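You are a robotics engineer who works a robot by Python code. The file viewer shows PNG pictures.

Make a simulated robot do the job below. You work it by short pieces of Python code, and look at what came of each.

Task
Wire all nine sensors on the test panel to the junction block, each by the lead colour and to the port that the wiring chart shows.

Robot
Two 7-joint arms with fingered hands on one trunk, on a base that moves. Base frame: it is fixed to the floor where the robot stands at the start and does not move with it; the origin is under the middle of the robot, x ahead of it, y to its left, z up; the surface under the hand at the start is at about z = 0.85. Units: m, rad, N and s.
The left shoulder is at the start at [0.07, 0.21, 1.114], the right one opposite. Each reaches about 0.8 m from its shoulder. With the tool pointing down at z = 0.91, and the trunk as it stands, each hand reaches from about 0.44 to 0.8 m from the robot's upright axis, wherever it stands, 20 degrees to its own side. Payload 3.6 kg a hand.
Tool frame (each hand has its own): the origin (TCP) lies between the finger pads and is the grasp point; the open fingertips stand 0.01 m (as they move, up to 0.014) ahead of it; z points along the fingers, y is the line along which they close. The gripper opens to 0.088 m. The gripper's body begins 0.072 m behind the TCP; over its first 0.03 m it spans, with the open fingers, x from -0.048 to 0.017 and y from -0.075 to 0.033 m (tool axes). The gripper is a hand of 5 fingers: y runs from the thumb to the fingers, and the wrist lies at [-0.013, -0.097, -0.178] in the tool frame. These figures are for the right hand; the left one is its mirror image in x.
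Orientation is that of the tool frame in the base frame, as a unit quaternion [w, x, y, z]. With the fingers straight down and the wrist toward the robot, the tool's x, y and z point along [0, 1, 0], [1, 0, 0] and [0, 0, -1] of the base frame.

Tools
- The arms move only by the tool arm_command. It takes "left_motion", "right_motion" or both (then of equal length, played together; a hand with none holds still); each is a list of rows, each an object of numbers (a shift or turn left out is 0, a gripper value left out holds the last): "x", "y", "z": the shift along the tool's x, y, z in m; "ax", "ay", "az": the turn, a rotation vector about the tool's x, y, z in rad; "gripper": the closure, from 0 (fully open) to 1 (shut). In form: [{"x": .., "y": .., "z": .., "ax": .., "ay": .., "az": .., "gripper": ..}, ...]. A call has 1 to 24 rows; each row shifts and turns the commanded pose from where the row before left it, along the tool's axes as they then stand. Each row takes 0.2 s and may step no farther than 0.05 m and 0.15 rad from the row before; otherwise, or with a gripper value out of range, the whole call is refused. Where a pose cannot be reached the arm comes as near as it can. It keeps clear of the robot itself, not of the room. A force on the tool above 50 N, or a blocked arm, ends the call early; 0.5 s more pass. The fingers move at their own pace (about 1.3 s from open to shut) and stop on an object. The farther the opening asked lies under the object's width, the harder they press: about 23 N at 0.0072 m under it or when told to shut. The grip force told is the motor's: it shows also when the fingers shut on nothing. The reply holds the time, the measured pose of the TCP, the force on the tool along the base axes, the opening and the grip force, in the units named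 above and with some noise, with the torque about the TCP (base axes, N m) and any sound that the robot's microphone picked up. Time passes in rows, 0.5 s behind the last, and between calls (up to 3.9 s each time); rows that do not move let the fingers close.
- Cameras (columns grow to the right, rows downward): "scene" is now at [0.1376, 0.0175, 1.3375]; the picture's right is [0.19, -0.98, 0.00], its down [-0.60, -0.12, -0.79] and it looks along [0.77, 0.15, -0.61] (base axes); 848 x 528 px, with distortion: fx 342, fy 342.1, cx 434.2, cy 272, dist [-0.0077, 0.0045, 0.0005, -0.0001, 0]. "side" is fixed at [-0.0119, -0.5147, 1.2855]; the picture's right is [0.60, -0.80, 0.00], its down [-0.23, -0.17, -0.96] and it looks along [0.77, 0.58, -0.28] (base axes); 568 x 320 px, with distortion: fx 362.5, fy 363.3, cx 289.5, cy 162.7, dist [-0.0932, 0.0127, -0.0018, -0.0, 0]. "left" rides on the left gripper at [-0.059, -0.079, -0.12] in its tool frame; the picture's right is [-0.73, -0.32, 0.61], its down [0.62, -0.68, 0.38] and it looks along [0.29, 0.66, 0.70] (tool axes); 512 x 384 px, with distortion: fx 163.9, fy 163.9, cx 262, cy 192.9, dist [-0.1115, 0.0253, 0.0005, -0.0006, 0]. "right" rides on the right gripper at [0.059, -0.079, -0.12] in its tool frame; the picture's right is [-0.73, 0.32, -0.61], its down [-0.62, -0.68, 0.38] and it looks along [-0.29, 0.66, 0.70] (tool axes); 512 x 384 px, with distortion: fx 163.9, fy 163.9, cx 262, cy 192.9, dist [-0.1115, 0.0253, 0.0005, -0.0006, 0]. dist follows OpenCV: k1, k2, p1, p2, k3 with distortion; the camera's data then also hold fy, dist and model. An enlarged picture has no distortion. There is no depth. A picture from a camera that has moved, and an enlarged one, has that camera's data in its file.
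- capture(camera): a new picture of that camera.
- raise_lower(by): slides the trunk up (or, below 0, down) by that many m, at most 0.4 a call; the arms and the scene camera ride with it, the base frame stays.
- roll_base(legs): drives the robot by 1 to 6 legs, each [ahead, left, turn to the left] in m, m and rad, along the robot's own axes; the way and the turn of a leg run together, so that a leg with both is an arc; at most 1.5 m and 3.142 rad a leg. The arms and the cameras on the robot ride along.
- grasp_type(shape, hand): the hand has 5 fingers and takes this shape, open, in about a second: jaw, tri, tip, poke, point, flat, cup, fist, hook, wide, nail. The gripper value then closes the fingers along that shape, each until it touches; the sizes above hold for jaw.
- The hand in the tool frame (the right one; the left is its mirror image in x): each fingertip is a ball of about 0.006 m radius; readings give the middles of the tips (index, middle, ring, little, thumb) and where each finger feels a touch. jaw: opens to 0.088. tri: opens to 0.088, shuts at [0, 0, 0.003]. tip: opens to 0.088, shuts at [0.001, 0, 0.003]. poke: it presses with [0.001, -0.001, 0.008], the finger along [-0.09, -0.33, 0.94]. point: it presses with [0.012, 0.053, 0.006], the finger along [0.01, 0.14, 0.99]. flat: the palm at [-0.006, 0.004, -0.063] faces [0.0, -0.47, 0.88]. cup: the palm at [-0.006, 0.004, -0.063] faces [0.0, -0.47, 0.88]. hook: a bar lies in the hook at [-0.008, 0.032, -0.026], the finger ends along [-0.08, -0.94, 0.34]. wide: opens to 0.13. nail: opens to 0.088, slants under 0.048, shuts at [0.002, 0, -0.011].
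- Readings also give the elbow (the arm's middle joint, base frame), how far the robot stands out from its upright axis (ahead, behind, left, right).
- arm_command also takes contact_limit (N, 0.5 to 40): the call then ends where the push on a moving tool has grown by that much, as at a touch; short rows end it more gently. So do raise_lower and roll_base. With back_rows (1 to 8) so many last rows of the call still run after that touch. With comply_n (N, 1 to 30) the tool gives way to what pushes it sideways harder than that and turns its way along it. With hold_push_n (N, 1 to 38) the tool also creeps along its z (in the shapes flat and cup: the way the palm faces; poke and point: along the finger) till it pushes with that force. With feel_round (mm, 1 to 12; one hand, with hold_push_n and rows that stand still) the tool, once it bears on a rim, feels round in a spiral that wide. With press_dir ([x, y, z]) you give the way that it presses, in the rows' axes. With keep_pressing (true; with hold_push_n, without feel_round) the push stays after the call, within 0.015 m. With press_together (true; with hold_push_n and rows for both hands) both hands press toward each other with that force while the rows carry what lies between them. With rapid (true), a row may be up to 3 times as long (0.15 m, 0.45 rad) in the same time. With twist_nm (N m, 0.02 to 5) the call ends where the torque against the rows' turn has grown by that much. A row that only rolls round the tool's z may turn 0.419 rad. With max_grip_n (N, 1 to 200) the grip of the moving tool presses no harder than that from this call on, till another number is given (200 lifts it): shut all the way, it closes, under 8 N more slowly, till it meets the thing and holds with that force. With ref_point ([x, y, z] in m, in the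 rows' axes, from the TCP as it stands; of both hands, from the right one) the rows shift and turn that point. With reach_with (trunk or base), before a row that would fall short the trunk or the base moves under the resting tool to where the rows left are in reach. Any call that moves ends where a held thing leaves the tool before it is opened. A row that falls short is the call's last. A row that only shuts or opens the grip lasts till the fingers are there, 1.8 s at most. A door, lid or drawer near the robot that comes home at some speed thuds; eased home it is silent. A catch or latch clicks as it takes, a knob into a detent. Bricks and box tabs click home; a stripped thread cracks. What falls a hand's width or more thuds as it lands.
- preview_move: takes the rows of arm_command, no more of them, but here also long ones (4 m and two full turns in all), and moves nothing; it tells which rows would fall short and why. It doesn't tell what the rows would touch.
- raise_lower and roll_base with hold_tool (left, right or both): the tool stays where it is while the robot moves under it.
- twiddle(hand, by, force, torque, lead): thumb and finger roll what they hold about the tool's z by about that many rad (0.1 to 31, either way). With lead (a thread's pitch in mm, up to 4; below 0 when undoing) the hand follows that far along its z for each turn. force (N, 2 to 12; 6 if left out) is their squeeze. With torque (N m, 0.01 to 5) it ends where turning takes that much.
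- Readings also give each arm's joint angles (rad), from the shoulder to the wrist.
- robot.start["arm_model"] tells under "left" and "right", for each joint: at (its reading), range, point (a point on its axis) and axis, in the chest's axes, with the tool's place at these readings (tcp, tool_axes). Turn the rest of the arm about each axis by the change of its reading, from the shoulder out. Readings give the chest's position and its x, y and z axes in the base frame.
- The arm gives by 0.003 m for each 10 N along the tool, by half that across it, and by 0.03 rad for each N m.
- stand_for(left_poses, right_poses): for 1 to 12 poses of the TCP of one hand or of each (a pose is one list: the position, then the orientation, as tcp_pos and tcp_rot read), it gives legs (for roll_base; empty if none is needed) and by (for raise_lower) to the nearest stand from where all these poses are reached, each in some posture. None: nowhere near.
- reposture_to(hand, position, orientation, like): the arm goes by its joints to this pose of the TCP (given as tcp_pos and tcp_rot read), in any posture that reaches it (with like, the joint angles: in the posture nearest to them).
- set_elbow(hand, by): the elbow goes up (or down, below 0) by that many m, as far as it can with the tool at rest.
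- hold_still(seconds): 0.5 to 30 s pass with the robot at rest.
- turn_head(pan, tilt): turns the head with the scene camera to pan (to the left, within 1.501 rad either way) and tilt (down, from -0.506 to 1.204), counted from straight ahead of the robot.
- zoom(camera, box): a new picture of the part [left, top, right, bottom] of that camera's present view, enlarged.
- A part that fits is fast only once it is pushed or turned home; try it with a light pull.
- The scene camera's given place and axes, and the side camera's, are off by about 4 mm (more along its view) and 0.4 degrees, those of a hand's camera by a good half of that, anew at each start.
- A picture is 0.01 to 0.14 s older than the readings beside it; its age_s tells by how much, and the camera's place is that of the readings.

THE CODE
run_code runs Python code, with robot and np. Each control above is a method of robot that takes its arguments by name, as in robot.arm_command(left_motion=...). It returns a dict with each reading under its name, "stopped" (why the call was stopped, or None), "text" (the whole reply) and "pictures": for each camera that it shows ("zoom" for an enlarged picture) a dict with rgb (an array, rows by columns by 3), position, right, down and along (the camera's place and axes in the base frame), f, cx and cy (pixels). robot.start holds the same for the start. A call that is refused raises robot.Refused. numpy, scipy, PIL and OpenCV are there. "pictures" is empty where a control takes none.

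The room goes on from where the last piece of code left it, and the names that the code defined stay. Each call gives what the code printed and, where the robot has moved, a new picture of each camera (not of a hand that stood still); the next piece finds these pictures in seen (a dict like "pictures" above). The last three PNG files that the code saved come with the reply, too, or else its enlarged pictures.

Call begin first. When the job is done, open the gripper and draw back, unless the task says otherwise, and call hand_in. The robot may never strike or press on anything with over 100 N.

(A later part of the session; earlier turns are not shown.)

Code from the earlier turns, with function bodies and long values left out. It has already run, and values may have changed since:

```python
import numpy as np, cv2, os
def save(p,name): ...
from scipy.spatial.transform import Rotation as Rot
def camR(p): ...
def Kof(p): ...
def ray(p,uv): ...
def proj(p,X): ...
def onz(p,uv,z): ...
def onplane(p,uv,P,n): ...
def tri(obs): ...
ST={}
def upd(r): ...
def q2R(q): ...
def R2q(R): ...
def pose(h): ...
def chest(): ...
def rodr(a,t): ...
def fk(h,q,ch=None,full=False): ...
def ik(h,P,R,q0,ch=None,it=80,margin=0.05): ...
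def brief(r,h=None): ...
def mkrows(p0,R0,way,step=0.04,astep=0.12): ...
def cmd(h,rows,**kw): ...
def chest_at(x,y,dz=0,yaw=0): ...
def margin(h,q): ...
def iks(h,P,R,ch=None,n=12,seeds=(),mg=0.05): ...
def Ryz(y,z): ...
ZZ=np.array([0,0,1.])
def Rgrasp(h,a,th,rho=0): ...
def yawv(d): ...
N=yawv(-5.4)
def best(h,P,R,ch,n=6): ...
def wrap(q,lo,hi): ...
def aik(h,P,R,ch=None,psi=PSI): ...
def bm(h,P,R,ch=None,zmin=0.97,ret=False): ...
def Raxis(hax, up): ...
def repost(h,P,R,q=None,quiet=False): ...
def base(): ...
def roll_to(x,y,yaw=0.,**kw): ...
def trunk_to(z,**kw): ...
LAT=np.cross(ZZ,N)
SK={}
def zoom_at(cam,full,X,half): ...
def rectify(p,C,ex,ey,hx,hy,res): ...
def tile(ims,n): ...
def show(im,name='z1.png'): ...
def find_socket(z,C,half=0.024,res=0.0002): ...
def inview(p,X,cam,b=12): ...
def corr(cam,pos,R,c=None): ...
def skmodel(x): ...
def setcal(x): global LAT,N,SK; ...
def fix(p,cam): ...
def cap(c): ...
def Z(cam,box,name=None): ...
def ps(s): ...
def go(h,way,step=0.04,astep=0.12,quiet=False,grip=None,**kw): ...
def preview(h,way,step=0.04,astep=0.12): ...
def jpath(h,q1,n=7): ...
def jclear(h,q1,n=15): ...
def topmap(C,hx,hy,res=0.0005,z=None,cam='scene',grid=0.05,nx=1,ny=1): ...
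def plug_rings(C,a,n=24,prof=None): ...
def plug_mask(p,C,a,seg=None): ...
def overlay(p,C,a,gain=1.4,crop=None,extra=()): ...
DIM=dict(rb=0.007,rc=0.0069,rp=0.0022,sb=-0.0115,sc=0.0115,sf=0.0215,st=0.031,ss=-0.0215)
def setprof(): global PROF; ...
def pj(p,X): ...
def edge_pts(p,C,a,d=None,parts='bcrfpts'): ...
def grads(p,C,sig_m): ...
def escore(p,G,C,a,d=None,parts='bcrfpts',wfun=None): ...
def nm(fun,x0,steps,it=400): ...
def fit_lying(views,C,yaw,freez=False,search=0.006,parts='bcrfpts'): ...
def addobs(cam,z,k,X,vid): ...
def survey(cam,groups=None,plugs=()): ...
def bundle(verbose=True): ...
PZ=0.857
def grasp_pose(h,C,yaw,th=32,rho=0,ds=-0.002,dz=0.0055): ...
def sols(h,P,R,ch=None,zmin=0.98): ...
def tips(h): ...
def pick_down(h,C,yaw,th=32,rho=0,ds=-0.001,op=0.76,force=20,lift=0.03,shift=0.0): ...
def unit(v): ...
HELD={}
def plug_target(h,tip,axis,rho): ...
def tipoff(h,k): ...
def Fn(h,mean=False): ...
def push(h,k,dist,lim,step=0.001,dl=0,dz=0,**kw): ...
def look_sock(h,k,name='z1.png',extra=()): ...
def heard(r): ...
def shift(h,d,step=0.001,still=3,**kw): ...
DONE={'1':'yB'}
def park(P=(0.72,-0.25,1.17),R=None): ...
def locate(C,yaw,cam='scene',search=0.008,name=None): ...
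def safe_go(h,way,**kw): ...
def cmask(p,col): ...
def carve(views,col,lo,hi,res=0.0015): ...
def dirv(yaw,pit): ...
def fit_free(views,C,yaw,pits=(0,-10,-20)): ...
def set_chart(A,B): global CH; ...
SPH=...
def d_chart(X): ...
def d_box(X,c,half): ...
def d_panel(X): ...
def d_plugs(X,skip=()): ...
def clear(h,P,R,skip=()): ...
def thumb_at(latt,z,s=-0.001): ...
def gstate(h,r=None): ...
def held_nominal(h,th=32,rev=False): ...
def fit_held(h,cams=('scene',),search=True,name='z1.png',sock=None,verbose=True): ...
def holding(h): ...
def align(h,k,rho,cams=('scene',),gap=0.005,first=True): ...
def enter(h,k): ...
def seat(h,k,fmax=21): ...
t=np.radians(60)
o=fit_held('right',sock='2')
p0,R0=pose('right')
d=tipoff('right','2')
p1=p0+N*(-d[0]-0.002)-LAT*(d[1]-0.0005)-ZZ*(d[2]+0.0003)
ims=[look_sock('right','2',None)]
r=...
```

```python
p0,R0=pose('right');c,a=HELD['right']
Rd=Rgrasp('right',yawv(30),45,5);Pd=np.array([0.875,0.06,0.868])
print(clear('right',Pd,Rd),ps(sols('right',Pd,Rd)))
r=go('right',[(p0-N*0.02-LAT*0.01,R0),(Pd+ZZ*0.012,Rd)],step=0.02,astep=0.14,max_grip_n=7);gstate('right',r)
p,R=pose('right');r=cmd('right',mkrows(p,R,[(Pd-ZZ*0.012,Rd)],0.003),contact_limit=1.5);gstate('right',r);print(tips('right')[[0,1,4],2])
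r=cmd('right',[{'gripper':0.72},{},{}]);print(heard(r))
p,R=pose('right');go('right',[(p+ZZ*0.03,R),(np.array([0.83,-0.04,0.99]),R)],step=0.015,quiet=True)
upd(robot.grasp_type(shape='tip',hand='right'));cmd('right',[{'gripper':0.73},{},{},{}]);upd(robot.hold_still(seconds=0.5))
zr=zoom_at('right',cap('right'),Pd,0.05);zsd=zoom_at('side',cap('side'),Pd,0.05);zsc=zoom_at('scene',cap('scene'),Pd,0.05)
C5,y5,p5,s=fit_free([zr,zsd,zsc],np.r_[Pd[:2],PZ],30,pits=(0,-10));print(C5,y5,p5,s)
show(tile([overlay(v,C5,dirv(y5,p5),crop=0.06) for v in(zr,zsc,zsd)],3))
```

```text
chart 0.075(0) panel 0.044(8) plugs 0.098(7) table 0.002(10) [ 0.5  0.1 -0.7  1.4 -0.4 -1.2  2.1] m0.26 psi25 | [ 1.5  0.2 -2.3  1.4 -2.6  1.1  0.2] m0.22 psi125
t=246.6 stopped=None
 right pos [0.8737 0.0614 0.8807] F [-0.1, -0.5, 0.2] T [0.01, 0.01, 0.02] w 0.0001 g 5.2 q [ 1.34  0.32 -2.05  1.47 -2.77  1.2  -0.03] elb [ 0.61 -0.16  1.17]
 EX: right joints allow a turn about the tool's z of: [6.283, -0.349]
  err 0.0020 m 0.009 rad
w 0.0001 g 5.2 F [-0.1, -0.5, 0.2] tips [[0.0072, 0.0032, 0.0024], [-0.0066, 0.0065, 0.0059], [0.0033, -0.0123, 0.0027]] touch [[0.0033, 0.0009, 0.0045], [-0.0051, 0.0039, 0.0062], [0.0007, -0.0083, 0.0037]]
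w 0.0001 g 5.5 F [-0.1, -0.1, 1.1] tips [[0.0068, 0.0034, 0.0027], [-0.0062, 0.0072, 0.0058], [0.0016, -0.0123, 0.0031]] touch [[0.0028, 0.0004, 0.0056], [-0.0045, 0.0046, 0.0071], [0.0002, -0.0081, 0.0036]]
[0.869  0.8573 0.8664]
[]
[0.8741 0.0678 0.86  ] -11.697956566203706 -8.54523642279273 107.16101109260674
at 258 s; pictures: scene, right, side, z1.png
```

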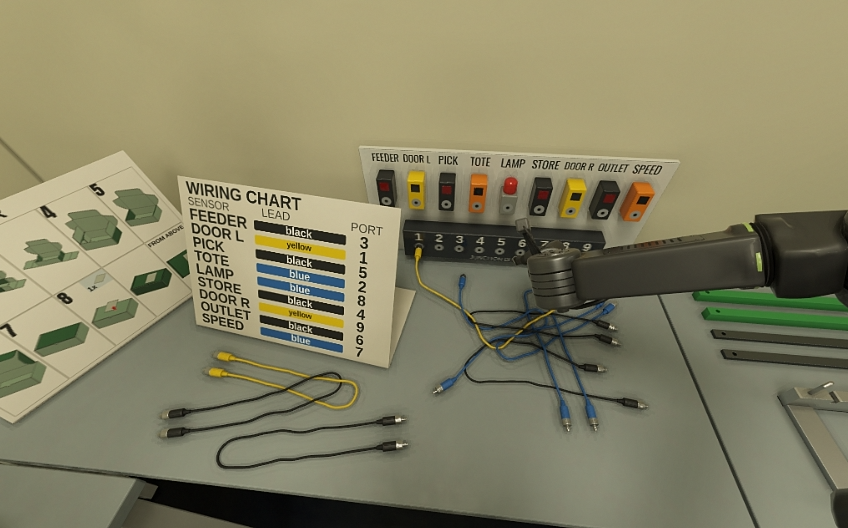

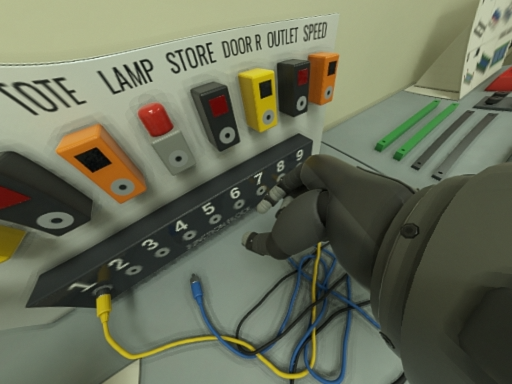

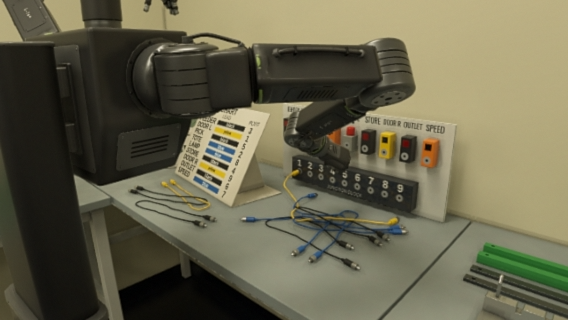

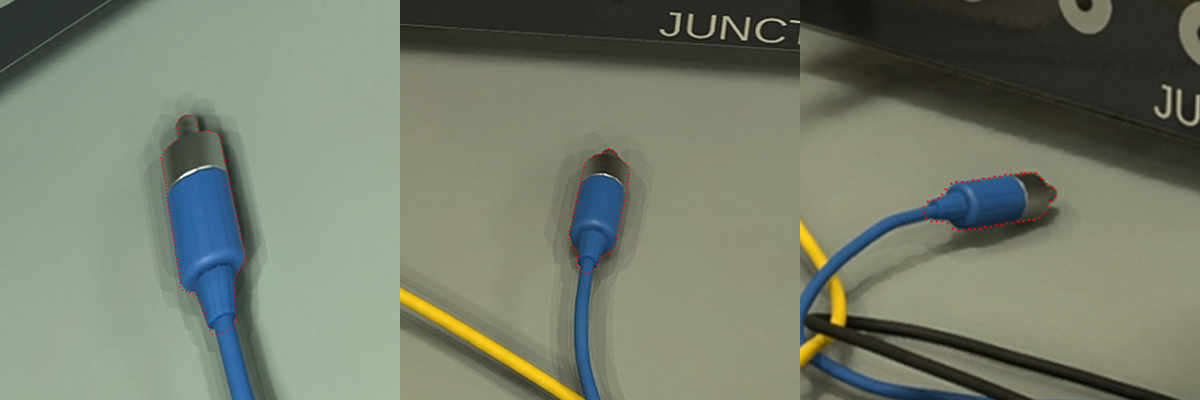

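```python
for th,rho in((25,15),(30,15),(30,22)):
    Rg=Rgrasp('right',yawv(y5+3),th,rho);Pg=C5-Rg@np.array([0,0,0.003])
    print(th,rho,clear('right',Pg,Rg),clear('right',Pg+ZZ*0.03,Rg))
    for b in((0.25,0.12,0.14),(0.26,0.22,0.14),(0.27,0.28,0.16)): print('    ',b,ps(sols('right',Pg,Rg,chest_at(*b))))
```

```text
25 15 chart 0.014(3) panel 0.042(0) plugs 0.070(7) table 0.010(10) chart 0.009(3) panel 0.042(0) plugs 0.075(7) table 0.040(10)
     (0.25, 0.12, 0.14) [ 1.3 -0.  -1.9  0.8  1.  -1.4  3. ] m0.01 psi100 | [ 1.5 -0.1 -2.4  0.8 -1.6  1.2 -0.1] m0.21 psi130
     (0.26, 0.22, 0.14) [ 1.3  0.3 -1.8  1.2  0.9 -1.4  3. ] m-0.00 psi95 | [ 1.5  0.2 -2.3  1.2 -1.9  1.2 -0. ] m0.26 psi125
     (0.27, 0.28, 0.16) [ 1.2  0.5 -1.7  1.3  0.8 -1.4  2.9] m0.06 psi95 | [ 1.5  0.4 -2.3  1.3 -2.   1.1 -0. ] m0.27 psi125
30 15 chart 0.010(3) panel 0.054(0) plugs 0.070(7) table 0.006(10) chart 0.007(3) panel 0.054(0) plugs 0.075(7) table 0.036(10)
     (0.25, 0.12, 0.14) none | [ 1.4 -0.1 -2.3  0.9 -1.8  1.2  0.1] m0.20 psi125
     (0.26, 0.22, 0.14) [ 1.6  0.1 -2.5  1.2  1.4 -1.  -3. ] m0.04 psi140 | [ 1.5  0.2 -2.3  1.2 -2.   1.2  0.1] m0.25 psi125
     (0.27, 0.28, 0.16) [ 1.6  0.3 -2.5  1.3  1.2 -1.  -3. ] m0.04 psi135 | [ 1.5  0.4 -2.3  1.3 -2.1  1.1  0.1] m0.26 psi125
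30 22 chart 0.030(3) panel 0.056(0) plugs 0.076(7) table 0.003(10) chart 0.028(3) panel 0.056(0) plugs 0.080(7) table 0.033(10)
     (0.25, 0.12, 0.14) [ 1.6 -0.1 -2.5  1.   1.5 -1.  -3. ] m0.01 psi140 | [ 1.5 -0.  -2.3  1.  -1.8  1.1  0.1] m0.28 psi125
     (0.26, 0.22, 0.14) [ 1.6  0.2 -2.5  1.3  1.3 -0.9 -2.9] m0.07 psi135 | [ 1.5  0.3 -2.2  1.3 -2.   1.1  0.1] m0.31 psi119
     (0.27, 0.28, 0.16) [ 1.6  0.3 -2.5  1.4  1.2 -0.9 -2.9] m0.08 psi135 | [ 1.5  0.5 -2.2  1.4 -2.1  1.   0.1] m0.35 psi119
at 258 s; pictures: none, as the robot has not moved
```

```python
def servo(h,P,R,tol=0.0007,n=3,**kw):
    for i in range(n):
        p,R0=pose(h)
        if np.linalg.norm(p-P)<tol and i>0: break
        r=cmd(h,mkrows(p,R0,[(P,R)],0.006,0.08),**kw)
        if r['stopped']: print('servo stopped',r['stopped'][:80]);break
    return r
def pick(h,C,yaw,th=33,rho=0,ds=0.0,op=0.75,force=14,lift=0.025,pit=0,approach=None):
    a=dirv(yaw,pit);Rg=Rgrasp(h,yawv(yaw),th,rho);Pg=C+a*ds-Rg@np.array([0,0,0.0026])
    go(h,[(Pg+ZZ*0.022,Rg)],quiet=True,grip=op,step=0.015)
    r=servo(h,Pg+ZZ*0.014,Rg,contact_limit=3,n=2)
    if r['stopped']: print('touch',r.get(h+'_touch'));return False
    p,R=pose(h);r=cmd(h,mkrows(p,R,[(Pg+ZZ*0.004,Rg)],0.004),contact_limit=3)
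    if r['stopped']: print('touch early',r.get(h+'_touch'),tips(h)[[0,4],2]);return False
    p,R=pose(h);r=cmd(h,mkrows(p,R,[(Pg-ZZ*0.0012,Rg)],0.001),contact_limit=2)
    t=tips(h)[[0,4]];m=t.mean(0)-C;print('down: tips z',t[:,2],'mid-plug mm (along,lat,z)',np.round(1000*np.array([m@a,m@np.cross(ZZ,yawv(yaw)),m[2]]),1),'F',ST[h+'_force'],'touch',r.get(h+'_touch'))
    if m[2]>0.003: return False
    r=cmd(h,[{'gripper':1.0},{},{}],max_grip_n=force);gstate(h,r)
    if not holding(h): return False
    held_nominal(h,th-pit)
    if lift:
        p,R=pose(h);r=go(h,[(p+ZZ*lift,R)],step=0.012,quiet=True)
    return (not r['stopped']) and holding(h)
def plug_in(h,k,rho,cams=('scene',),gap=0.011):
    """held plug is near the socket: fit, aim, enter"""
    o=fit_held(h,cams,sock=k)
    if o['score'][0]<22 or not holding(h): print('bad fit');return False
    d=tipoff(h,k);p,R=pose(h);P,R1=plug_target(h,SK[k]-N*0.004,N,rho)
    big=np.linalg.norm(Rot.from_matrix(R.T@R1).as_rotvec())>0.17 or np.linalg.norm(d)>0.03
    if big:
        P,R1=plug_target(h,SK[k]-N*gap,N,rho);go(h,[(P,R1)],step=0.012,quiet=True)
        o=fit_held(h,cams,sock=k)
        if o['score'][0]<22 or not holding(h): print('bad fit');return False
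        P,R1=plug_target(h,SK[k]-N*0.004,N,rho)
    print(clear(h,P+N*0.015,R1))
    r=servo(h,P,R1,contact_limit=4);print('  aimed',np.round(tipoff(h,k)*1000,1))
    if r['stopped']: return False
    d=tipoff(h,k);r=push(h,k,-d[0]+0.008,5,step=0.002)
    return tipoff(h,k)[0]>0.0022 or bool(heard(r))
def seat(h,k,fmax=21):
    for i in range(9):
        r=shift(h,N*(0.004 if i==0 else 0.0025),step=0.0015,still=2,max_grip_n=21);F=Fn(h,True)
        print('  seat',np.round(tipoff(h,k)*1000,1),F,'w',ST[h+'_width'],'g',ST[h+'_gripper_force'],heard(r),r['stopped'] or '')
        if any('snap' in s for s in heard(r)): return True
        if F[0]<-fmax or r['stopped'] or tipoff(h,k)[0]>0.016: break
    return False
Rg=Rgrasp('right',yawv(y5+3),24,15);Pg=C5-Rg@np.array([0,0,0.003])
r=safe_go('right',[(Pg+np.array([-0.01,-0.05,0.06]),Rg),(Pg+ZZ*0.025,Rg)],step=0.02)
if r and r['ok'] and pick('right',C5,y5+3,24,15,pit=p5):
    P2,R2=plug_target('right',SK['2']-N*0.013,N,60)
    r=safe_go('right',[(P2-N*0.01,R2),(P2,R2)],step=0.02,astep=0.13)
    if r and r['ok']:
        ok=plug_in('right','2',60);print('entered',ok)
        if ok: print('snap',seat('right','2'))
        look_sock('right','2','z2.png')
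```

```text
t=260.3 stopped=None
 right pos [0.8726 0.0693 0.8869] F [-0.6, -0.2, -0.3] T [0.02, 0.02, -0.01] w 0.0251 g 0.1 q [ 1.48  0.01 -2.13  1.01 -1.83  1.32 -0.07] elb [ 0.63 -0.06  1.21]
 EX: right joints allow a turn about the tool's z of: [6.109, -1.396]
  err 0.0022 m 0.008 rad
down: tips z [0.8562 0.8662] mid-plug mm (along,lat,z) [-0.2  0.6  1.2] F [0.2, 0.3, 0.4] touch [[-0.0044, 0.0172, 0.0091], None, None, None, None]
w 0.0092 g 14.0 F [0.1, 0.2, -0.2] tips [[0.0008, 0.0071, 0.0028], [-0.0065, -0.0024, -0.0501], [0.0004, -0.013, 0.0016]] touch [[0.0004, 0.0041, 0.003], None, [-0.0006, -0.0093, 0.0023]]
t=271.3 stopped=None
 right pos [0.8968 0.12   0.903 ] F [0.0, -0.2, 0.3] T [0.03, 0.01, -0.01] w 0.0079 g 13.9 q [ 1.39  0.31 -1.93  1.27 -2.04  0.7   0.24] elb [ 0.62 -0.15  1.19]
 EX: right joints allow a turn about the tool's z of: [1.92, -0.873]
  err 0.0009 m 0.006 rad
held c [-0.0002 -0.0009  0.0019] tilt 34.0 side -5.8 scores [36.9, 17.9] w 0.0077 g 14.6 F [ 0.1 -0.1 -0.1]
   tip-socket mm: along -12.8 lat 0.2 z 0.2; axis lat 3.9 up 4.0 deg; socket seen right(0.2,-0.2) scene(0.0,0.0)
chart 0.080(3) panel 0.015(0) plugs 0.048(10) table 0.028(9)
  aimed [-4.2  0.1 -0.4]
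push: tip [ 0.0031 -0.0006 -0.0011] F [-1.9 -0.4  1.3] w 0.0074 stopped in row 7 (right hand): the force on the tool changed by as much as was asked; the commanded pose now lies on the row's line, as far along as the tool got
entered True
  seat [5.  1.2 0.4] [-6.6 -0.3  1.6] w 0.0068 g 20.9 [] 
  seat [7.2 0.5 1.8] [-8.7 -0.   1.4] w 0.0068 g 21.3 [] 
  seat [7.9 0.2 0.6] [-10.6  -1.2   0.5] w 0.0068 g 20.8 [] 
  seat [11.4 -0.1 -0.4] [-9.6 -1.5  1.5] w 0.0068 g 20.8 ['heard: snap'] 
snap True
at 280 s; pictures: scene, right, side, z1.png, z2.png
```

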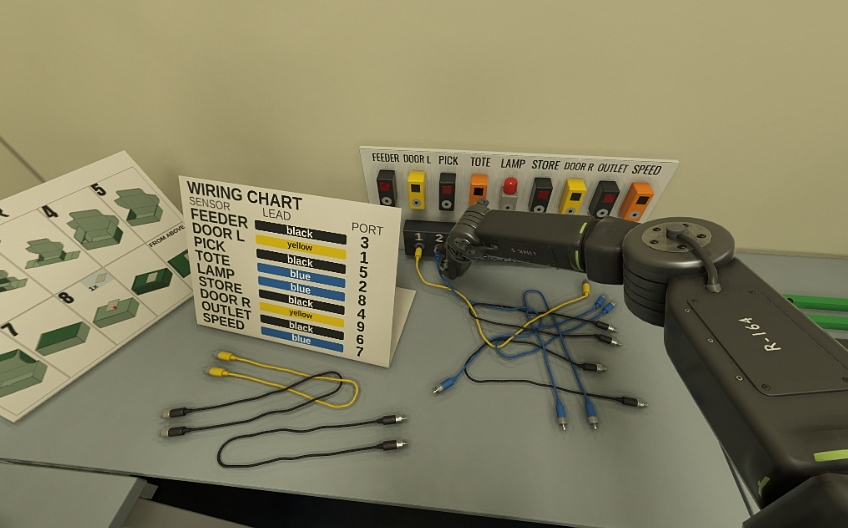

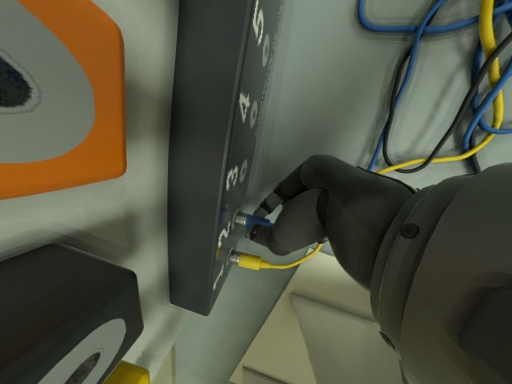

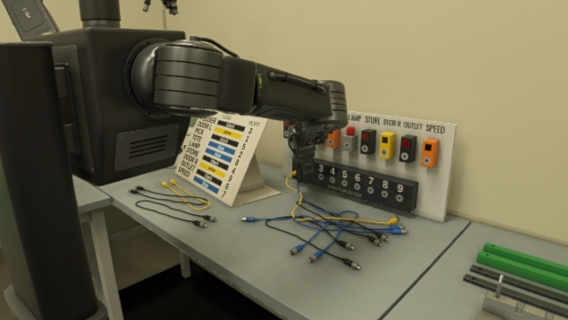

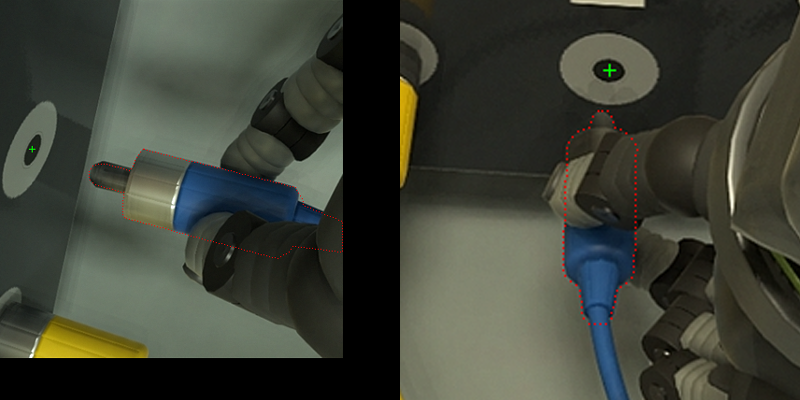

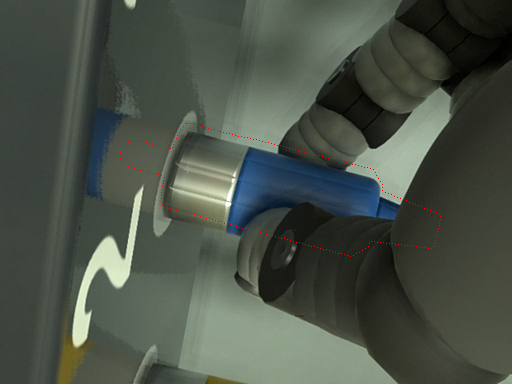

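```python
def release(h,k,tag,up=0.02):
    log=[]
    for i in range(7):
        F=Fn(h,True)[0]
        r=shift(h,N*(-0.0028 if F<-7 else -0.0014),step=0.0015,still=2);log.append((round(tipoff(h,k)[0]*1000,1),float(Fn(h,True)[0]),heard(r)))
        if Fn(h,True)[0]>1.8 or tipoff(h,k)[0]<0.006: break
    print('pull test',log)
    shift(h,N*0.0008,still=0)
    r=cmd(h,[{'gripper':0.72},{},{}])
    p,R=pose(h);out=unit(-R[:,2]-N*(-R[:,2]@N))
    r=go(h,[(p+out*0.028-N*0.004,R),(p+out*0.06-N*0.025+ZZ*up,R)],step=0.01,contact_limit=4,quiet=True)
    DONE[k]=tag
    upd(robot.hold_still(seconds=0.5))
    ims=[overlay(zoom_at(c,cap(c),SK[k]-N*0.02,0.03),SK[k]-N*DIM['sf'],N,crop=0.04) for c in(h,'scene')]
    return tile(ims,2)
show(release('right','2','B12'),'z2.png')
park();upd(robot.hold_still(seconds=0.5))
show(topmap([0.71,0.14],0.24,0.48,res=0.0006,nx=2,ny=3,z=0.854),'z1.png')
```

```text
pull test [(np.float64(10.9), -5.9, []), (np.float64(10.6), -3.4, []), (np.float64(9.6), -1.5, []), (np.float64(8.2), 2.6, [])]
at 293 s; pictures: scene, right, side, z2.png, z1.png
```

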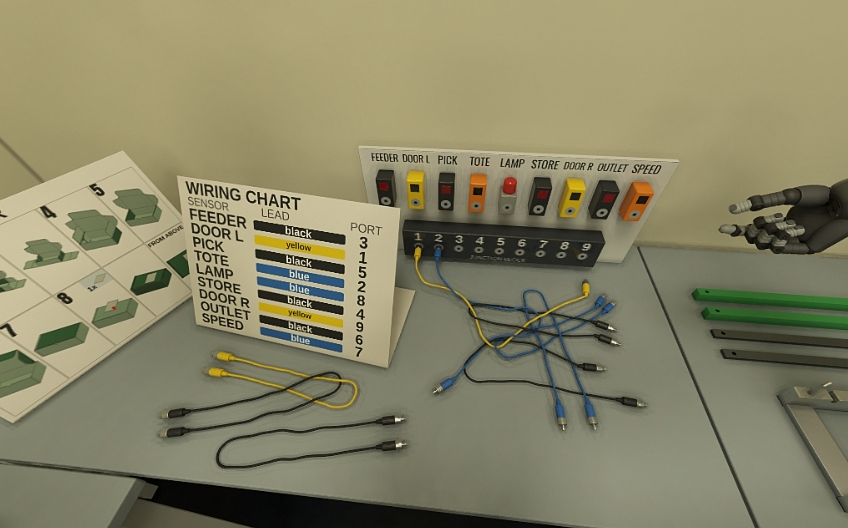

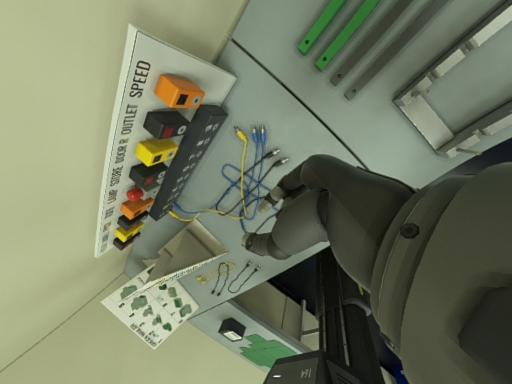

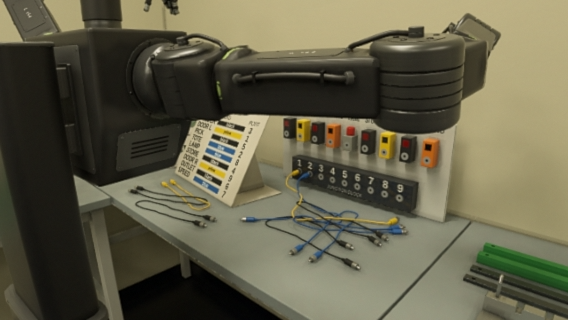

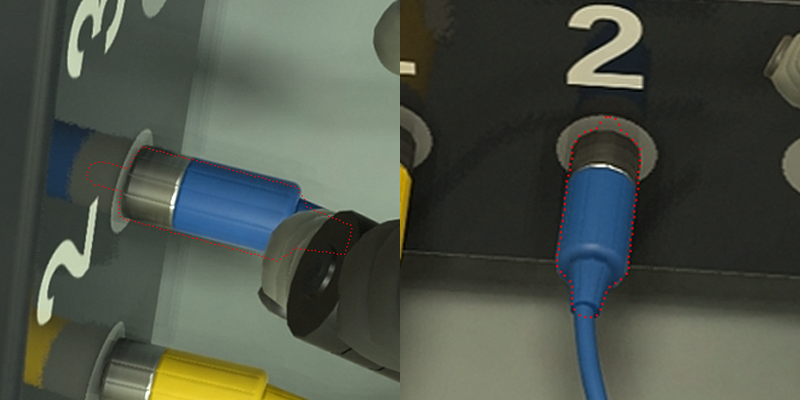

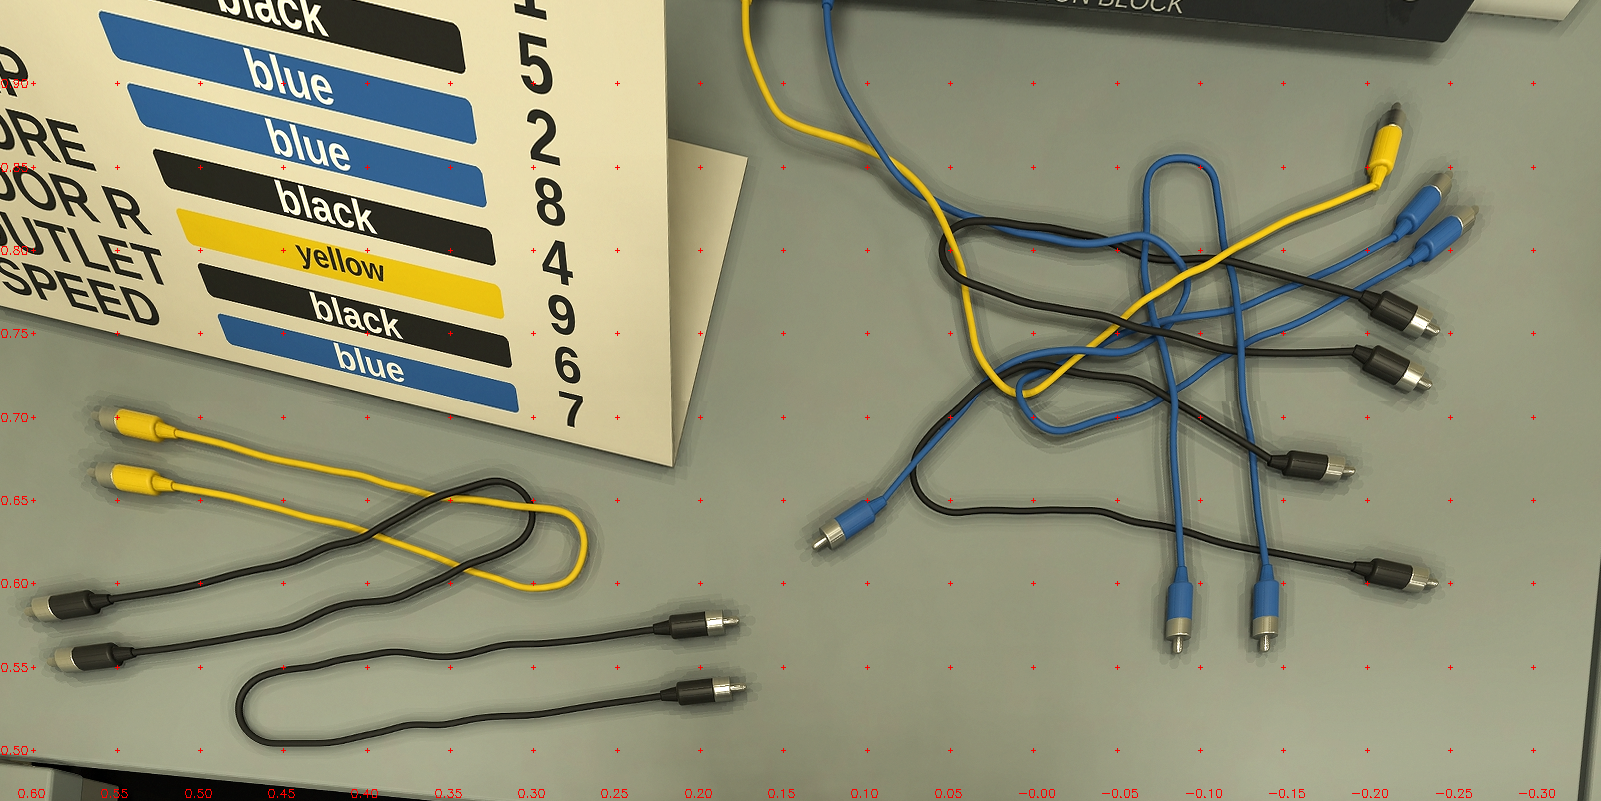

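```python
def stand_search(h,poses,xs=(0.15,0.21,0.27),ys=(0.02,0.1,0.2,0.29),zs=(0.05,0.12,0.2,0.28),yaws=(0,),top=4,zmin=0.98):
    out=[]
    for bx in xs:
        for by in ys:
            for dz in zs:
                for yw in yaws:
                    ch=chest_at(bx,by,dz,yw);ms=[];qs=[]
                    for P,R in poses:
                        Q,m,EL,PS=aik(h,P,R,ch,psi=np.radians(np.arange(10,170,10.)));ok=(EL[:,2]>zmin)
                        if not ok.any(): ms=None;break
                        i=np.argmax(np.where(ok,m,-9));ms.append(m[i]);qs.append((np.round(Q[i],1),int(np.degrees(PS[i]))))
                    if ms: out.append((round(min(ms),2),(bx,by,dz,yw),qs))
    out.sort(key=lambda o:-o[0])
    for o in out[:top]: print('  ',o)
    return out
for nm_,C,y in(('kA1',[0.5737,0.2068],-83),('K2',[0.73,-0.21],-115),('K3',[0.67,-0.17],-95),('K4',[0.605,-0.215],-100)):
    for th in(30,):
        print(nm_,th);stand_search('right',[grasp_pose('right',C,y,th)],yaws=(0,-0.35),top=3)
print('kB',);stand_search('right',[grasp_pose('right',[0.586,0.578],95,30)],yaws=(0,0.3,0.6),top=3);
```

```text
kA1 30
   (np.float64(0.1), (0.27, 0.29, 0.05, 0), [(array([ 1.9, -0.1, -2.4,  1.7,  2.5, -1.3, -1.9]), 140)])
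   (np.float64(0.07), (0.27, 0.29, 0.12, 0), [(array([ 1.6, -0.1, -2.4,  1.6, -0.9,  1.3,  1.4]), 130)])
   (np.float64(0.07), (0.27, 0.29, 0.2, 0), [(array([ 1.4, -0.1, -2.5,  1.4,  2.2, -1.3, -1.9]), 130)])
K2 30
K3 30
   (np.float64(0.02), (0.27, 0.1, 0.2, 0), [(array([ 1.4,  0.3, -2.5,  1.2, -1. ,  1.4,  0.9]), 140)])
   (np.float64(0.0), (0.27, 0.02, 0.2, 0), [(array([ 1.4,  0.1, -2.6,  1.1,  2.3, -1.4, -2.2]), 140)])
   (np.float64(-0.0), (0.27, 0.2, 0.2, 0), [(array([ 1.4,  0.5, -2.5,  1.1,  2. , -1.4, -2.4]), 140)])
K4 30
   (np.float64(0.12), (0.27, 0.29, 0.28, 0), [(array([ 1.1,  0.6, -2.4,  0.7,  1.9, -1.3, -2.7]), 150)])
   (np.float64(0.1), (0.27, 0.02, 0.28, 0), [(array([ 1.2,  0.3, -2.4,  1.1,  2. , -1.3, -2.1]), 130)])
   (np.float64(0.1), (0.27, 0.2, 0.28, 0), [(array([ 1.1,  0.6, -2.4,  1. , -1.3,  1.3,  0.8]), 140)])
kB
   (np.float64(0.6), (0.15, 0.29, 0.28, 0.6), [(array([ 0.4,  0.2, -1.1,  1.2, -0.3, -0.8,  2. ]), 40)])
   (np.float64(0.51), (0.21, 0.29, 0.28, 0.6), [(array([ 0.2,  0.1, -0.9,  1.3, -0.5, -0.9,  1.9]), 20)])
   (np.float64(0.46), (0.27, 0.29, 0.28, 0.6), [(array([ 0.1,  0.1, -0.9,  1.4, -0.6, -0.9,  1.9]), 10)])
at 293 s; pictures: none, as the robot has not moved
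```

```python
for th in(-25,-10,5):
    print('kA1',th);stand_search('right',[grasp_pose('right',[0.5737,0.2068],-83,th)],xs=(0.2,0.27),ys=(0.1,0.2,0.29),zs=(0.12,0.2,0.28),top=3)
for th in(-25,0):
    print('K2',th);stand_search('right',[grasp_pose('right',[0.73,-0.21],-115,th)],xs=(0.27,),zs=(0.12,0.2,0.28),top=2)
print('reversed');stand_search('right',[grasp_pose('left',[0.5737,0.2068],-83,10)],xs=(0.2,0.25),ys=(0.1,0.2,0.29),zs=(0.12,0.2,0.28),top=3)
print('left hand');stand_search('left',[grasp_pose('left',[0.5737,0.2068],-83,30)],xs=(0.25,),ys=(0.12,),zs=(0.12,0.2),top=3);
```

```text
kA1 -25
   (np.float64(0.43), (0.27, 0.2, 0.12, 0), [(array([ 1.5,  0.3, -2.1,  1.7,  2.3, -1. , -2.4]), 110)])
   (np.float64(0.41), (0.27, 0.1, 0.12, 0), [(array([ 1.5,  0. , -2.1,  1.5,  2.4, -0.9, -2.4]), 110)])
   (np.float64(0.41), (0.27, 0.29, 0.28, 0), [(array([ 1.1,  0.4, -2.1,  1.3, -1. ,  1. ,  0.3]), 110)])
kA1 -10
   (np.float64(0.37), (0.27, 0.2, 0.2, 0), [(array([ 1.3,  0.1, -2.2,  1.5,  2.1, -1. , -2.3]), 110)])
   (np.float64(0.36), (0.27, 0.29, 0.28, 0), [(array([ 1.1,  0.3, -2.2,  1.4,  2. , -1. , -2.5]), 110)])
   (np.float64(0.33), (0.27, 0.29, 0.2, 0), [(array([ 1.3,  0.4, -2.2,  1.6,  2. , -1.1, -2.3]), 110)])
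kA1 5
   (np.float64(0.26), (0.27, 0.29, 0.12, 0), [(array([ 1.6,  0.2, -2.3,  1.8,  2.1, -1.2, -2. ]), 119)])
   (np.float64(0.25), (0.27, 0.2, 0.12, 0), [(array([ 1.6, -0. , -2.2,  1.6, -0.9,  1.2,  1.1]), 119)])
   (np.float64(0.24), (0.27, 0.29, 0.28, 0), [(array([ 1.1,  0.2, -2.2,  1.3,  1.9, -1.2, -2.2]), 110)])
K2 -25
   (np.float64(0.25), (0.27, 0.02, 0.2, 0), [(array([ 1.3,  0.6, -2.3,  1. , -0.5,  1.2,  0.1]), 130)])
   (np.float64(0.21), (0.27, 0.02, 0.12, 0), [(array([ 1.5,  0.8, -2.2,  1.3,  2.5, -1.2, -2.8]), 119)])
K2 0
   (np.float64(0.12), (0.27, 0.02, 0.2, 0), [(array([ 1.4,  0.4, -2.3,  0.9,  2.4, -1.3, -2.5]), 130)])
   (np.float64(0.1), (0.27, 0.02, 0.12, 0), [(array([ 1.6,  0.5, -2.4,  1.2,  2.5, -1.3, -2.4]), 130)])
reversed
   (np.float64(0.34), (0.2, 0.29, 0.28, 0), [(array([-0.1,  0.2, -0.7,  1.7, -0.4, -1.1,  0.7]), 10)])
   (np.float64(0.29), (0.25, 0.29, 0.28, 0), [(array([-0.2,  0.3, -0.8,  1.8, -0.5, -1.1,  0.8]), 10)])
   (np.float64(0.21), (0.2, 0.2, 0.28, 0), [(array([ 0.1,  0.1, -1. ,  1.5,  2.6,  1.2, -2.2]), 10)])
left hand
   (np.float64(0.38), (0.25, 0.12, 0.2, 0), [(array([-0.5,  0.3, -0.3,  2.1,  0.2, -0.8,  0.6]), 10)])
   (np.float64(0.11), (0.25, 0.12, 0.12, 0), [(array([-0.3,  0.7, -0.6,  2.4,  0. , -1. ,  1.3]), 40)])
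at 293 s; pictures: none, as the robot has not moved
```

```python
trunk_to(1.31);roll_to(0.265,0.22)
upd(robot.turn_head(pan=-0.15,tilt=0.95))
Cc,yc,s,im=locate([0.5737,0.2068],-83,name='z1.png')
Rg=Rgrasp('right',yawv(yc),-12,0);Pg=Cc-Rg@np.array([0,0,0.0026])
print(ps(sols('right',Pg,Rg)),clear('right',Pg,Rg),ST['right_joint angles'])
P1=Pg+np.array([0,-0.05,0.1]);print(ps(sols('right',P1,Rg)))
print(preview('right',[(np.array([0.68,-0.05,1.08]),Rgrasp('right',yawv(-30),-12,50)),(P1,Rg),(Pg,Rg)]))
s=sols('right',P1,Rg);print(jclear('right',s[1][0]))
```

```text
chest [0.2543, 0.123, 1.3096] None
base [0.2679 0.2199 0.001 ] chest [0.2662, 0.2168, 1.3086] None
plug scene [0.5735 0.2069] yaw -82.9 score 38
[ 1.3  0.2 -2.2  1.5  2.1 -1.  -2.3] m0.38 psi110 | [ 1.3  0.2 -2.2  1.5 -1.   1.   0.8] m0.38 psi110 chart 0.046(3) panel 0.234(3) plugs 0.208(0) table 0.027(8) [1.927, 1.515, -1.752, 1.628, -0.986, 1.403, -1.333]
[ 1.6  0.4 -2.2  1.9  2.2 -1.1 -2.3] m0.34 psi115 | [ 1.6  0.4 -2.2  1.9 -1.   1.1  0.9] m0.34 psi115
every row is in reach
right fingertips at the last pose, as now bent (base frame): [[0.555, 0.205, 0.856], [0.577, 0.206, 0.9], [0.578, 0.218, 0.908], [0.578, 0.226, 0.916], [0.592, 0.21, 0.856]]
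min gap to panel tcp 0.164 cam 0.103; min z tcp 0.960 cam 1.066 elbow 1.303 wrist 1.137; max y 0.157 0.084
at 297 s; pictures: scene, right, left, side, z1.png
```

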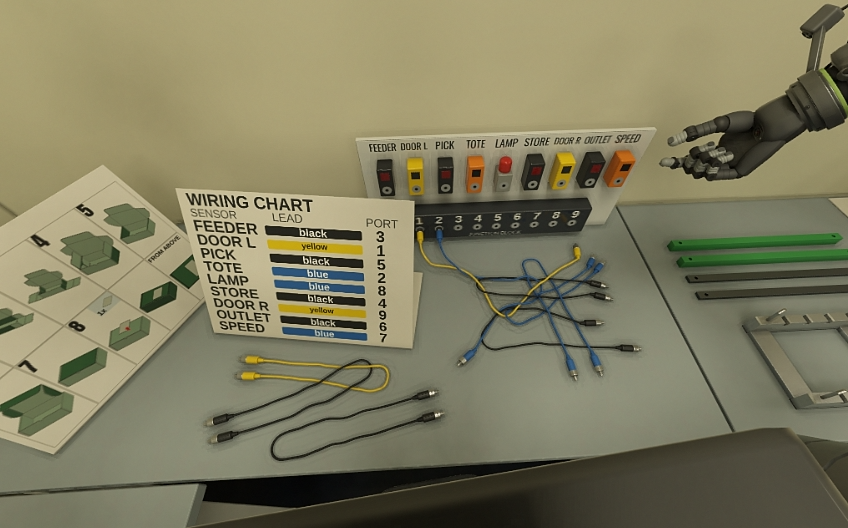

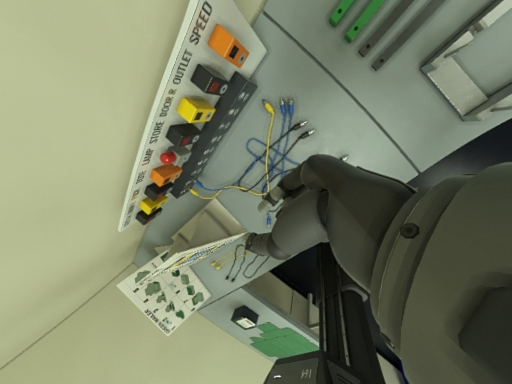

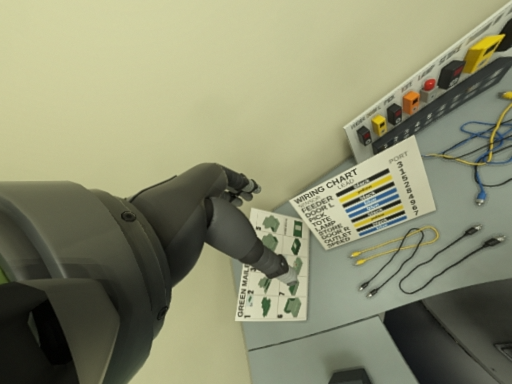

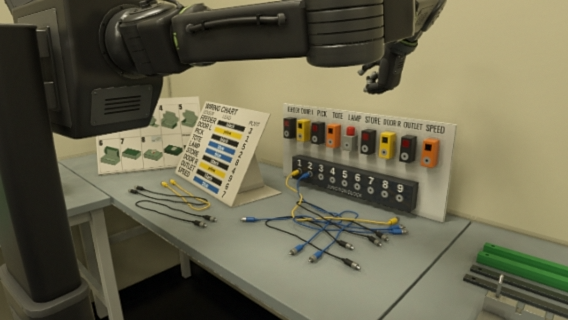

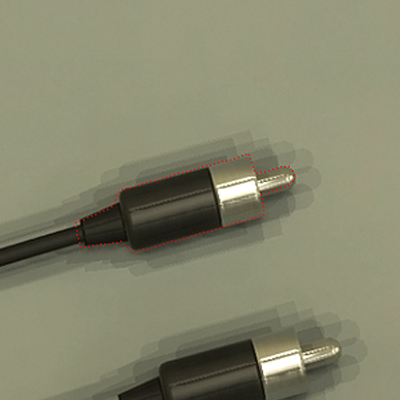

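```python
def clear_vals(h,P,R,skip=()):
    m=np.array([1 if h=='right' else -1,1,1]);X=[(P+R@(np.array(c)*m),r) for c,r in SPH+[((0,0,0.002),0.007)]]
    return np.array([min(fn(x)-r for x,r in X) for fn in(d_chart,d_panel,lambda x:d_plugs(x,skip),lambda x:x[2]-0.85)])
def path_clear(h,way,start=None,skip=()):
    p,R=pose(h) if start is None else start;out=[]
    for P1,R1 in way:
        rv=Rot.from_matrix(R.T@R1).as_rotvec()
        for t in np.linspace(0.1,1,10): out.append(clear_vals(h,p+(P1-p)*t,R@Rot.from_rotvec(rv*t).as_matrix(),skip))
        p,R=np.array(P1),R1
    return np.min(out,0)
def safe_go(h,way,minclear=0.005,skip=(),**kw):
    c=path_clear(h,way,skip=skip)
    if c[:3].min()<minclear: print('CLEARANCE chart,panel,plugs,table',c);return None
    pv=preview(h,way)
    if 'fall short' in pv: print('PREVIEW:',pv.split('\n')[0][:330]);return None
    return go(h,way,**kw)
r=safe_go('right',[(np.array([0.66,-0.05,1.08]),Rgrasp('right',yawv(-30),-12,50)),(P1,Rg),(Pg+ZZ*0.03,Rg)],grip=0.76)
if r and r['ok'] and pick('right',Cc,yc,-12,0,op=0.77):
    Rs=Rgrasp('right',yawv(15),-12,5);Ps=np.array([0.855,-0.01,0.86])
    way=[(np.array([0.60,0.10,0.91]),Rgrasp('right',yawv(-70),-12,10)),(np.array([0.76,0.0,0.92]),Rgrasp('right',yawv(-10),-12,25)),(Ps+ZZ*0.03,Rs),(Ps,Rs),(Ps,Rgrasp('right',yawv(15),33,5))]
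    print(path_clear('right',way));print(preview('right',way))
    for w in way: print(ps(sols('right',*w)))
```

```text
t=302.0 stopped=None
 right pos [0.5722 0.2062 0.8893] F [0.8, 0.0, -0.1] T [0.0, -0.02, -0.01] w 0.0195 g 0.1 q [ 1.32  0.28 -2.07  1.63 -1.13  1.12  0.93] elb [ 0.63 -0.05  1.22]
 EX: right joints allow a turn about the tool's z of: [3.142, -2.967]
  err 0.0014 m 0.007 rad
down: tips z [0.8585 0.8598] mid-plug mm (along,lat,z) [0.8 0.3 2.1] F [0.6, -0.2, 0.1] touch None
w 0.0092 g 6.0 F [0.3, -0.3, 0.1] tips [[-0.0003, 0.0109, 0.0034], [-0.0068, -0.0025, -0.0475], [0.0005, -0.0108, 0.0022]] touch [[0.0005, 0.0071, 0.0043], None, [0.0, -0.0066, 0.002]]
[0.0616 0.0017 0.055  0.001 ]
every row is in reach
right fingertips at the last pose, as now bent (base frame): [[0.862, -0.02, 0.859], [0.825, -0.02, 0.899], [0.81, -0.022, 0.896], [0.8, -0.024, 0.894], [0.856, 0.002, 0.86]]
[ 1.5  0.5 -2.2  1.9  1.9 -1.1 -2.5] m0.33 psi115 | [ 1.5  0.5 -2.2  1.9 -1.3  1.1  0.7] m0.33 psi115
[ 1.6  0.6 -2.3  1.4  1.8 -1.1  2.4] m0.25 psi125 | [ 1.6  0.6 -2.3  1.4 -1.4  1.1 -0.7] m0.25 psi125
[ 1.4  0.1 -2.4  0.8  1.6 -1.3  2. ] m0.15 psi135 | [ 1.4  0.1 -2.4  0.8 -1.5  1.3 -1.2] m0.15 psi135
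[ 1.3  0.1 -2.4  0.6  1.6 -1.2  1.9] m0.16 psi135 | [ 1.3  0.1 -2.4  0.6 -1.5  1.2 -1.2] m0.16 psi135
[ 0.3  0.2 -0.4  1.4 -0.3 -1.2  2. ] m0.22 psi25 | [ 1.3  0.5 -2.2  1.4 -2.6  1.1 -0. ] m0.26 psi119
at 310 s; pictures: scene, right, side
```

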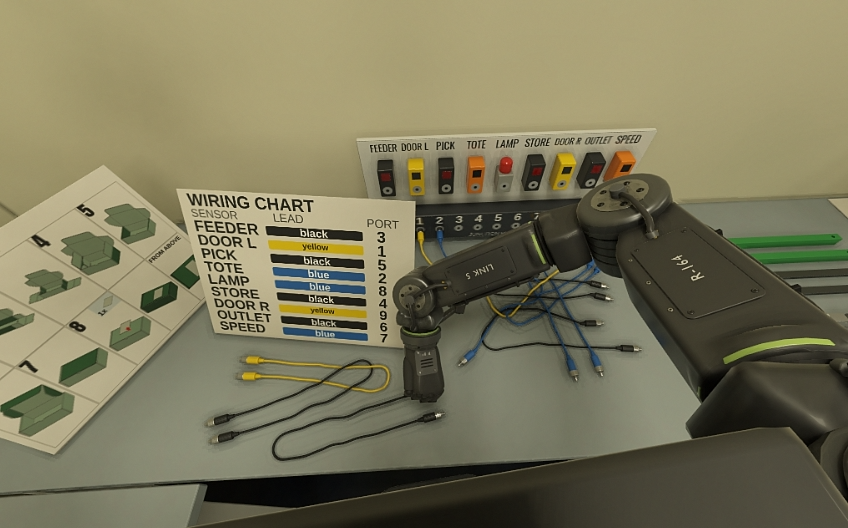

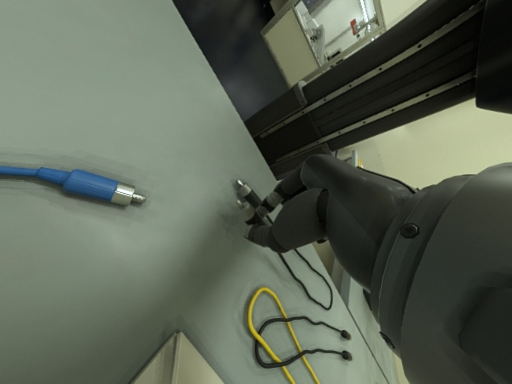

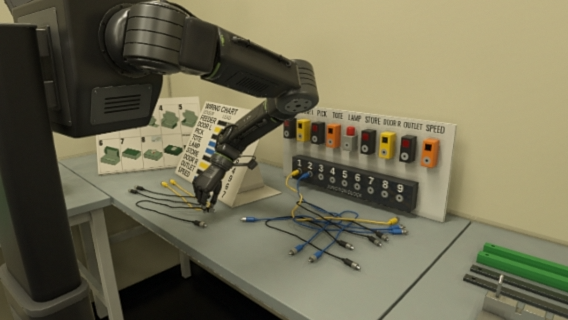

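```python
def to_table(h,lim=1.8,depth=0.012):
    p,R=pose(h);r=cmd(h,mkrows(p,R,[(p-ZZ*depth,R)],0.001),contact_limit=lim);return r
def pick(h,C,yaw,th=33,rho=0,ds=0.0,op=0.76,force=14,lift=0.025,pit=0):
    a=dirv(yaw,pit);Rg=Rgrasp(h,yawv(yaw),th,rho);Pg=C+a*ds-Rg@np.array([0,0,0.0026])
    go(h,[(Pg+ZZ*0.018,Rg)],quiet=True,grip=op,step=0.015)
    r=servo(h,Pg+ZZ*0.013,Rg,contact_limit=3,n=1)
    if r['stopped']: print('touch',r.get(h+'_touch'));return False
    p,R=pose(h);r=cmd(h,mkrows(p,R,[(Pg+ZZ*0.003,Rg)],0.004),contact_limit=3)
    if r['stopped']: print('touch early',r.get(h+'_touch'),tips(h)[[0,4],2]);return False
    for i in range(3):
        m=tips(h)[[0,4]].mean(0)-C
        if m[2]<0.0004: break
        p,R=pose(h);r=cmd(h,mkrows(p,R,[(np.r_[Pg[:2],p[2]-m[2]-0.0006],Rg)],0.001),contact_limit=2)
        if r['stopped']: break
    t=tips(h)[[0,4]];m=t.mean(0)-C;print('down: tips z',t[:,2],'mid-plug mm (along,lat,z)',np.round(1000*np.array([m@a,m@np.cross(ZZ,yawv(yaw)),m[2]]),1),'F',ST[h+'_force'],'touch',r.get(h+'_touch'))
    if m[2]>0.0022: return False
    r=cmd(h,[{'gripper':1.0},{},{}],max_grip_n=force);gstate(h,r)
    if not holding(h): return False
    held_nominal(h,th-pit)
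    if lift:
        p,R=pose(h);r=go(h,[(p+ZZ*lift,R)],step=0.012,quiet=True)
    return (not r['stopped']) and holding(h)
gstate('right')
p,R=pose('right');go('right',[(np.r_[p[:2],0.865],R)],step=0.01,quiet=True);r=to_table('right');print(tips('right')[[0,4],2],r['stopped'] is not None)
cmd('right',[{'gripper':0.77},{},{}]);upd(robot.hold_still(seconds=0.5))
z=zoom_at('right',cap('right'),Cc,0.04);C2,y2,s=fit_lying([z],Cc,yc,search=0.004);print(C2,y2,s);show(overlay(z,C2,yawv(y2)))
for yw in(25,40):
    for x in(0.85,0.865):
        Ps=np.array([x,-0.015,0.86]);print(yw,x,[ (np.round(clear_vals('right',Ps,Rgrasp('right',yawv(yw),t,3))[1],3),[None if a is None else round(float(a[1]),2) for a in sols('right',Ps,Rgrasp('right',yawv(yw),t,3))]) for t in(-12,10,33)])
```

```text
w 0.0088 g 6.4 F [0.3, 0.6, 0.6] tips [[0.0015, 0.0097, 0.0029], [-0.0073, -0.0015, -0.0483], [0.0009, -0.012, 0.0027]] touch None
[0.8579 0.8584] True
[0.5761 0.2076 0.857 ] -84.40214152248089 34.093712660788476
25 0.85 [(np.float64(0.033), [0.21, 0.21]), (np.float64(0.05), [0.33, 0.33]), (np.float64(0.06), [0.34, 0.15])]
25 0.865 [(np.float64(0.022), [0.22, 0.22]), (np.float64(0.035), [0.36, 0.36]), (np.float64(0.045), [0.36, 0.17])]
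40 0.85 [(np.float64(0.035), [0.28, 0.28]), (np.float64(0.043), [0.42, 0.42]), (np.float64(0.051), [0.54, None])]
40 0.865 [(np.float64(0.02), [0.29, 0.29]), (np.float64(0.028), [0.45, 0.45]), (np.float64(0.036), [0.58, None])]
at 316 s; pictures: scene, right, side, z1.png
```

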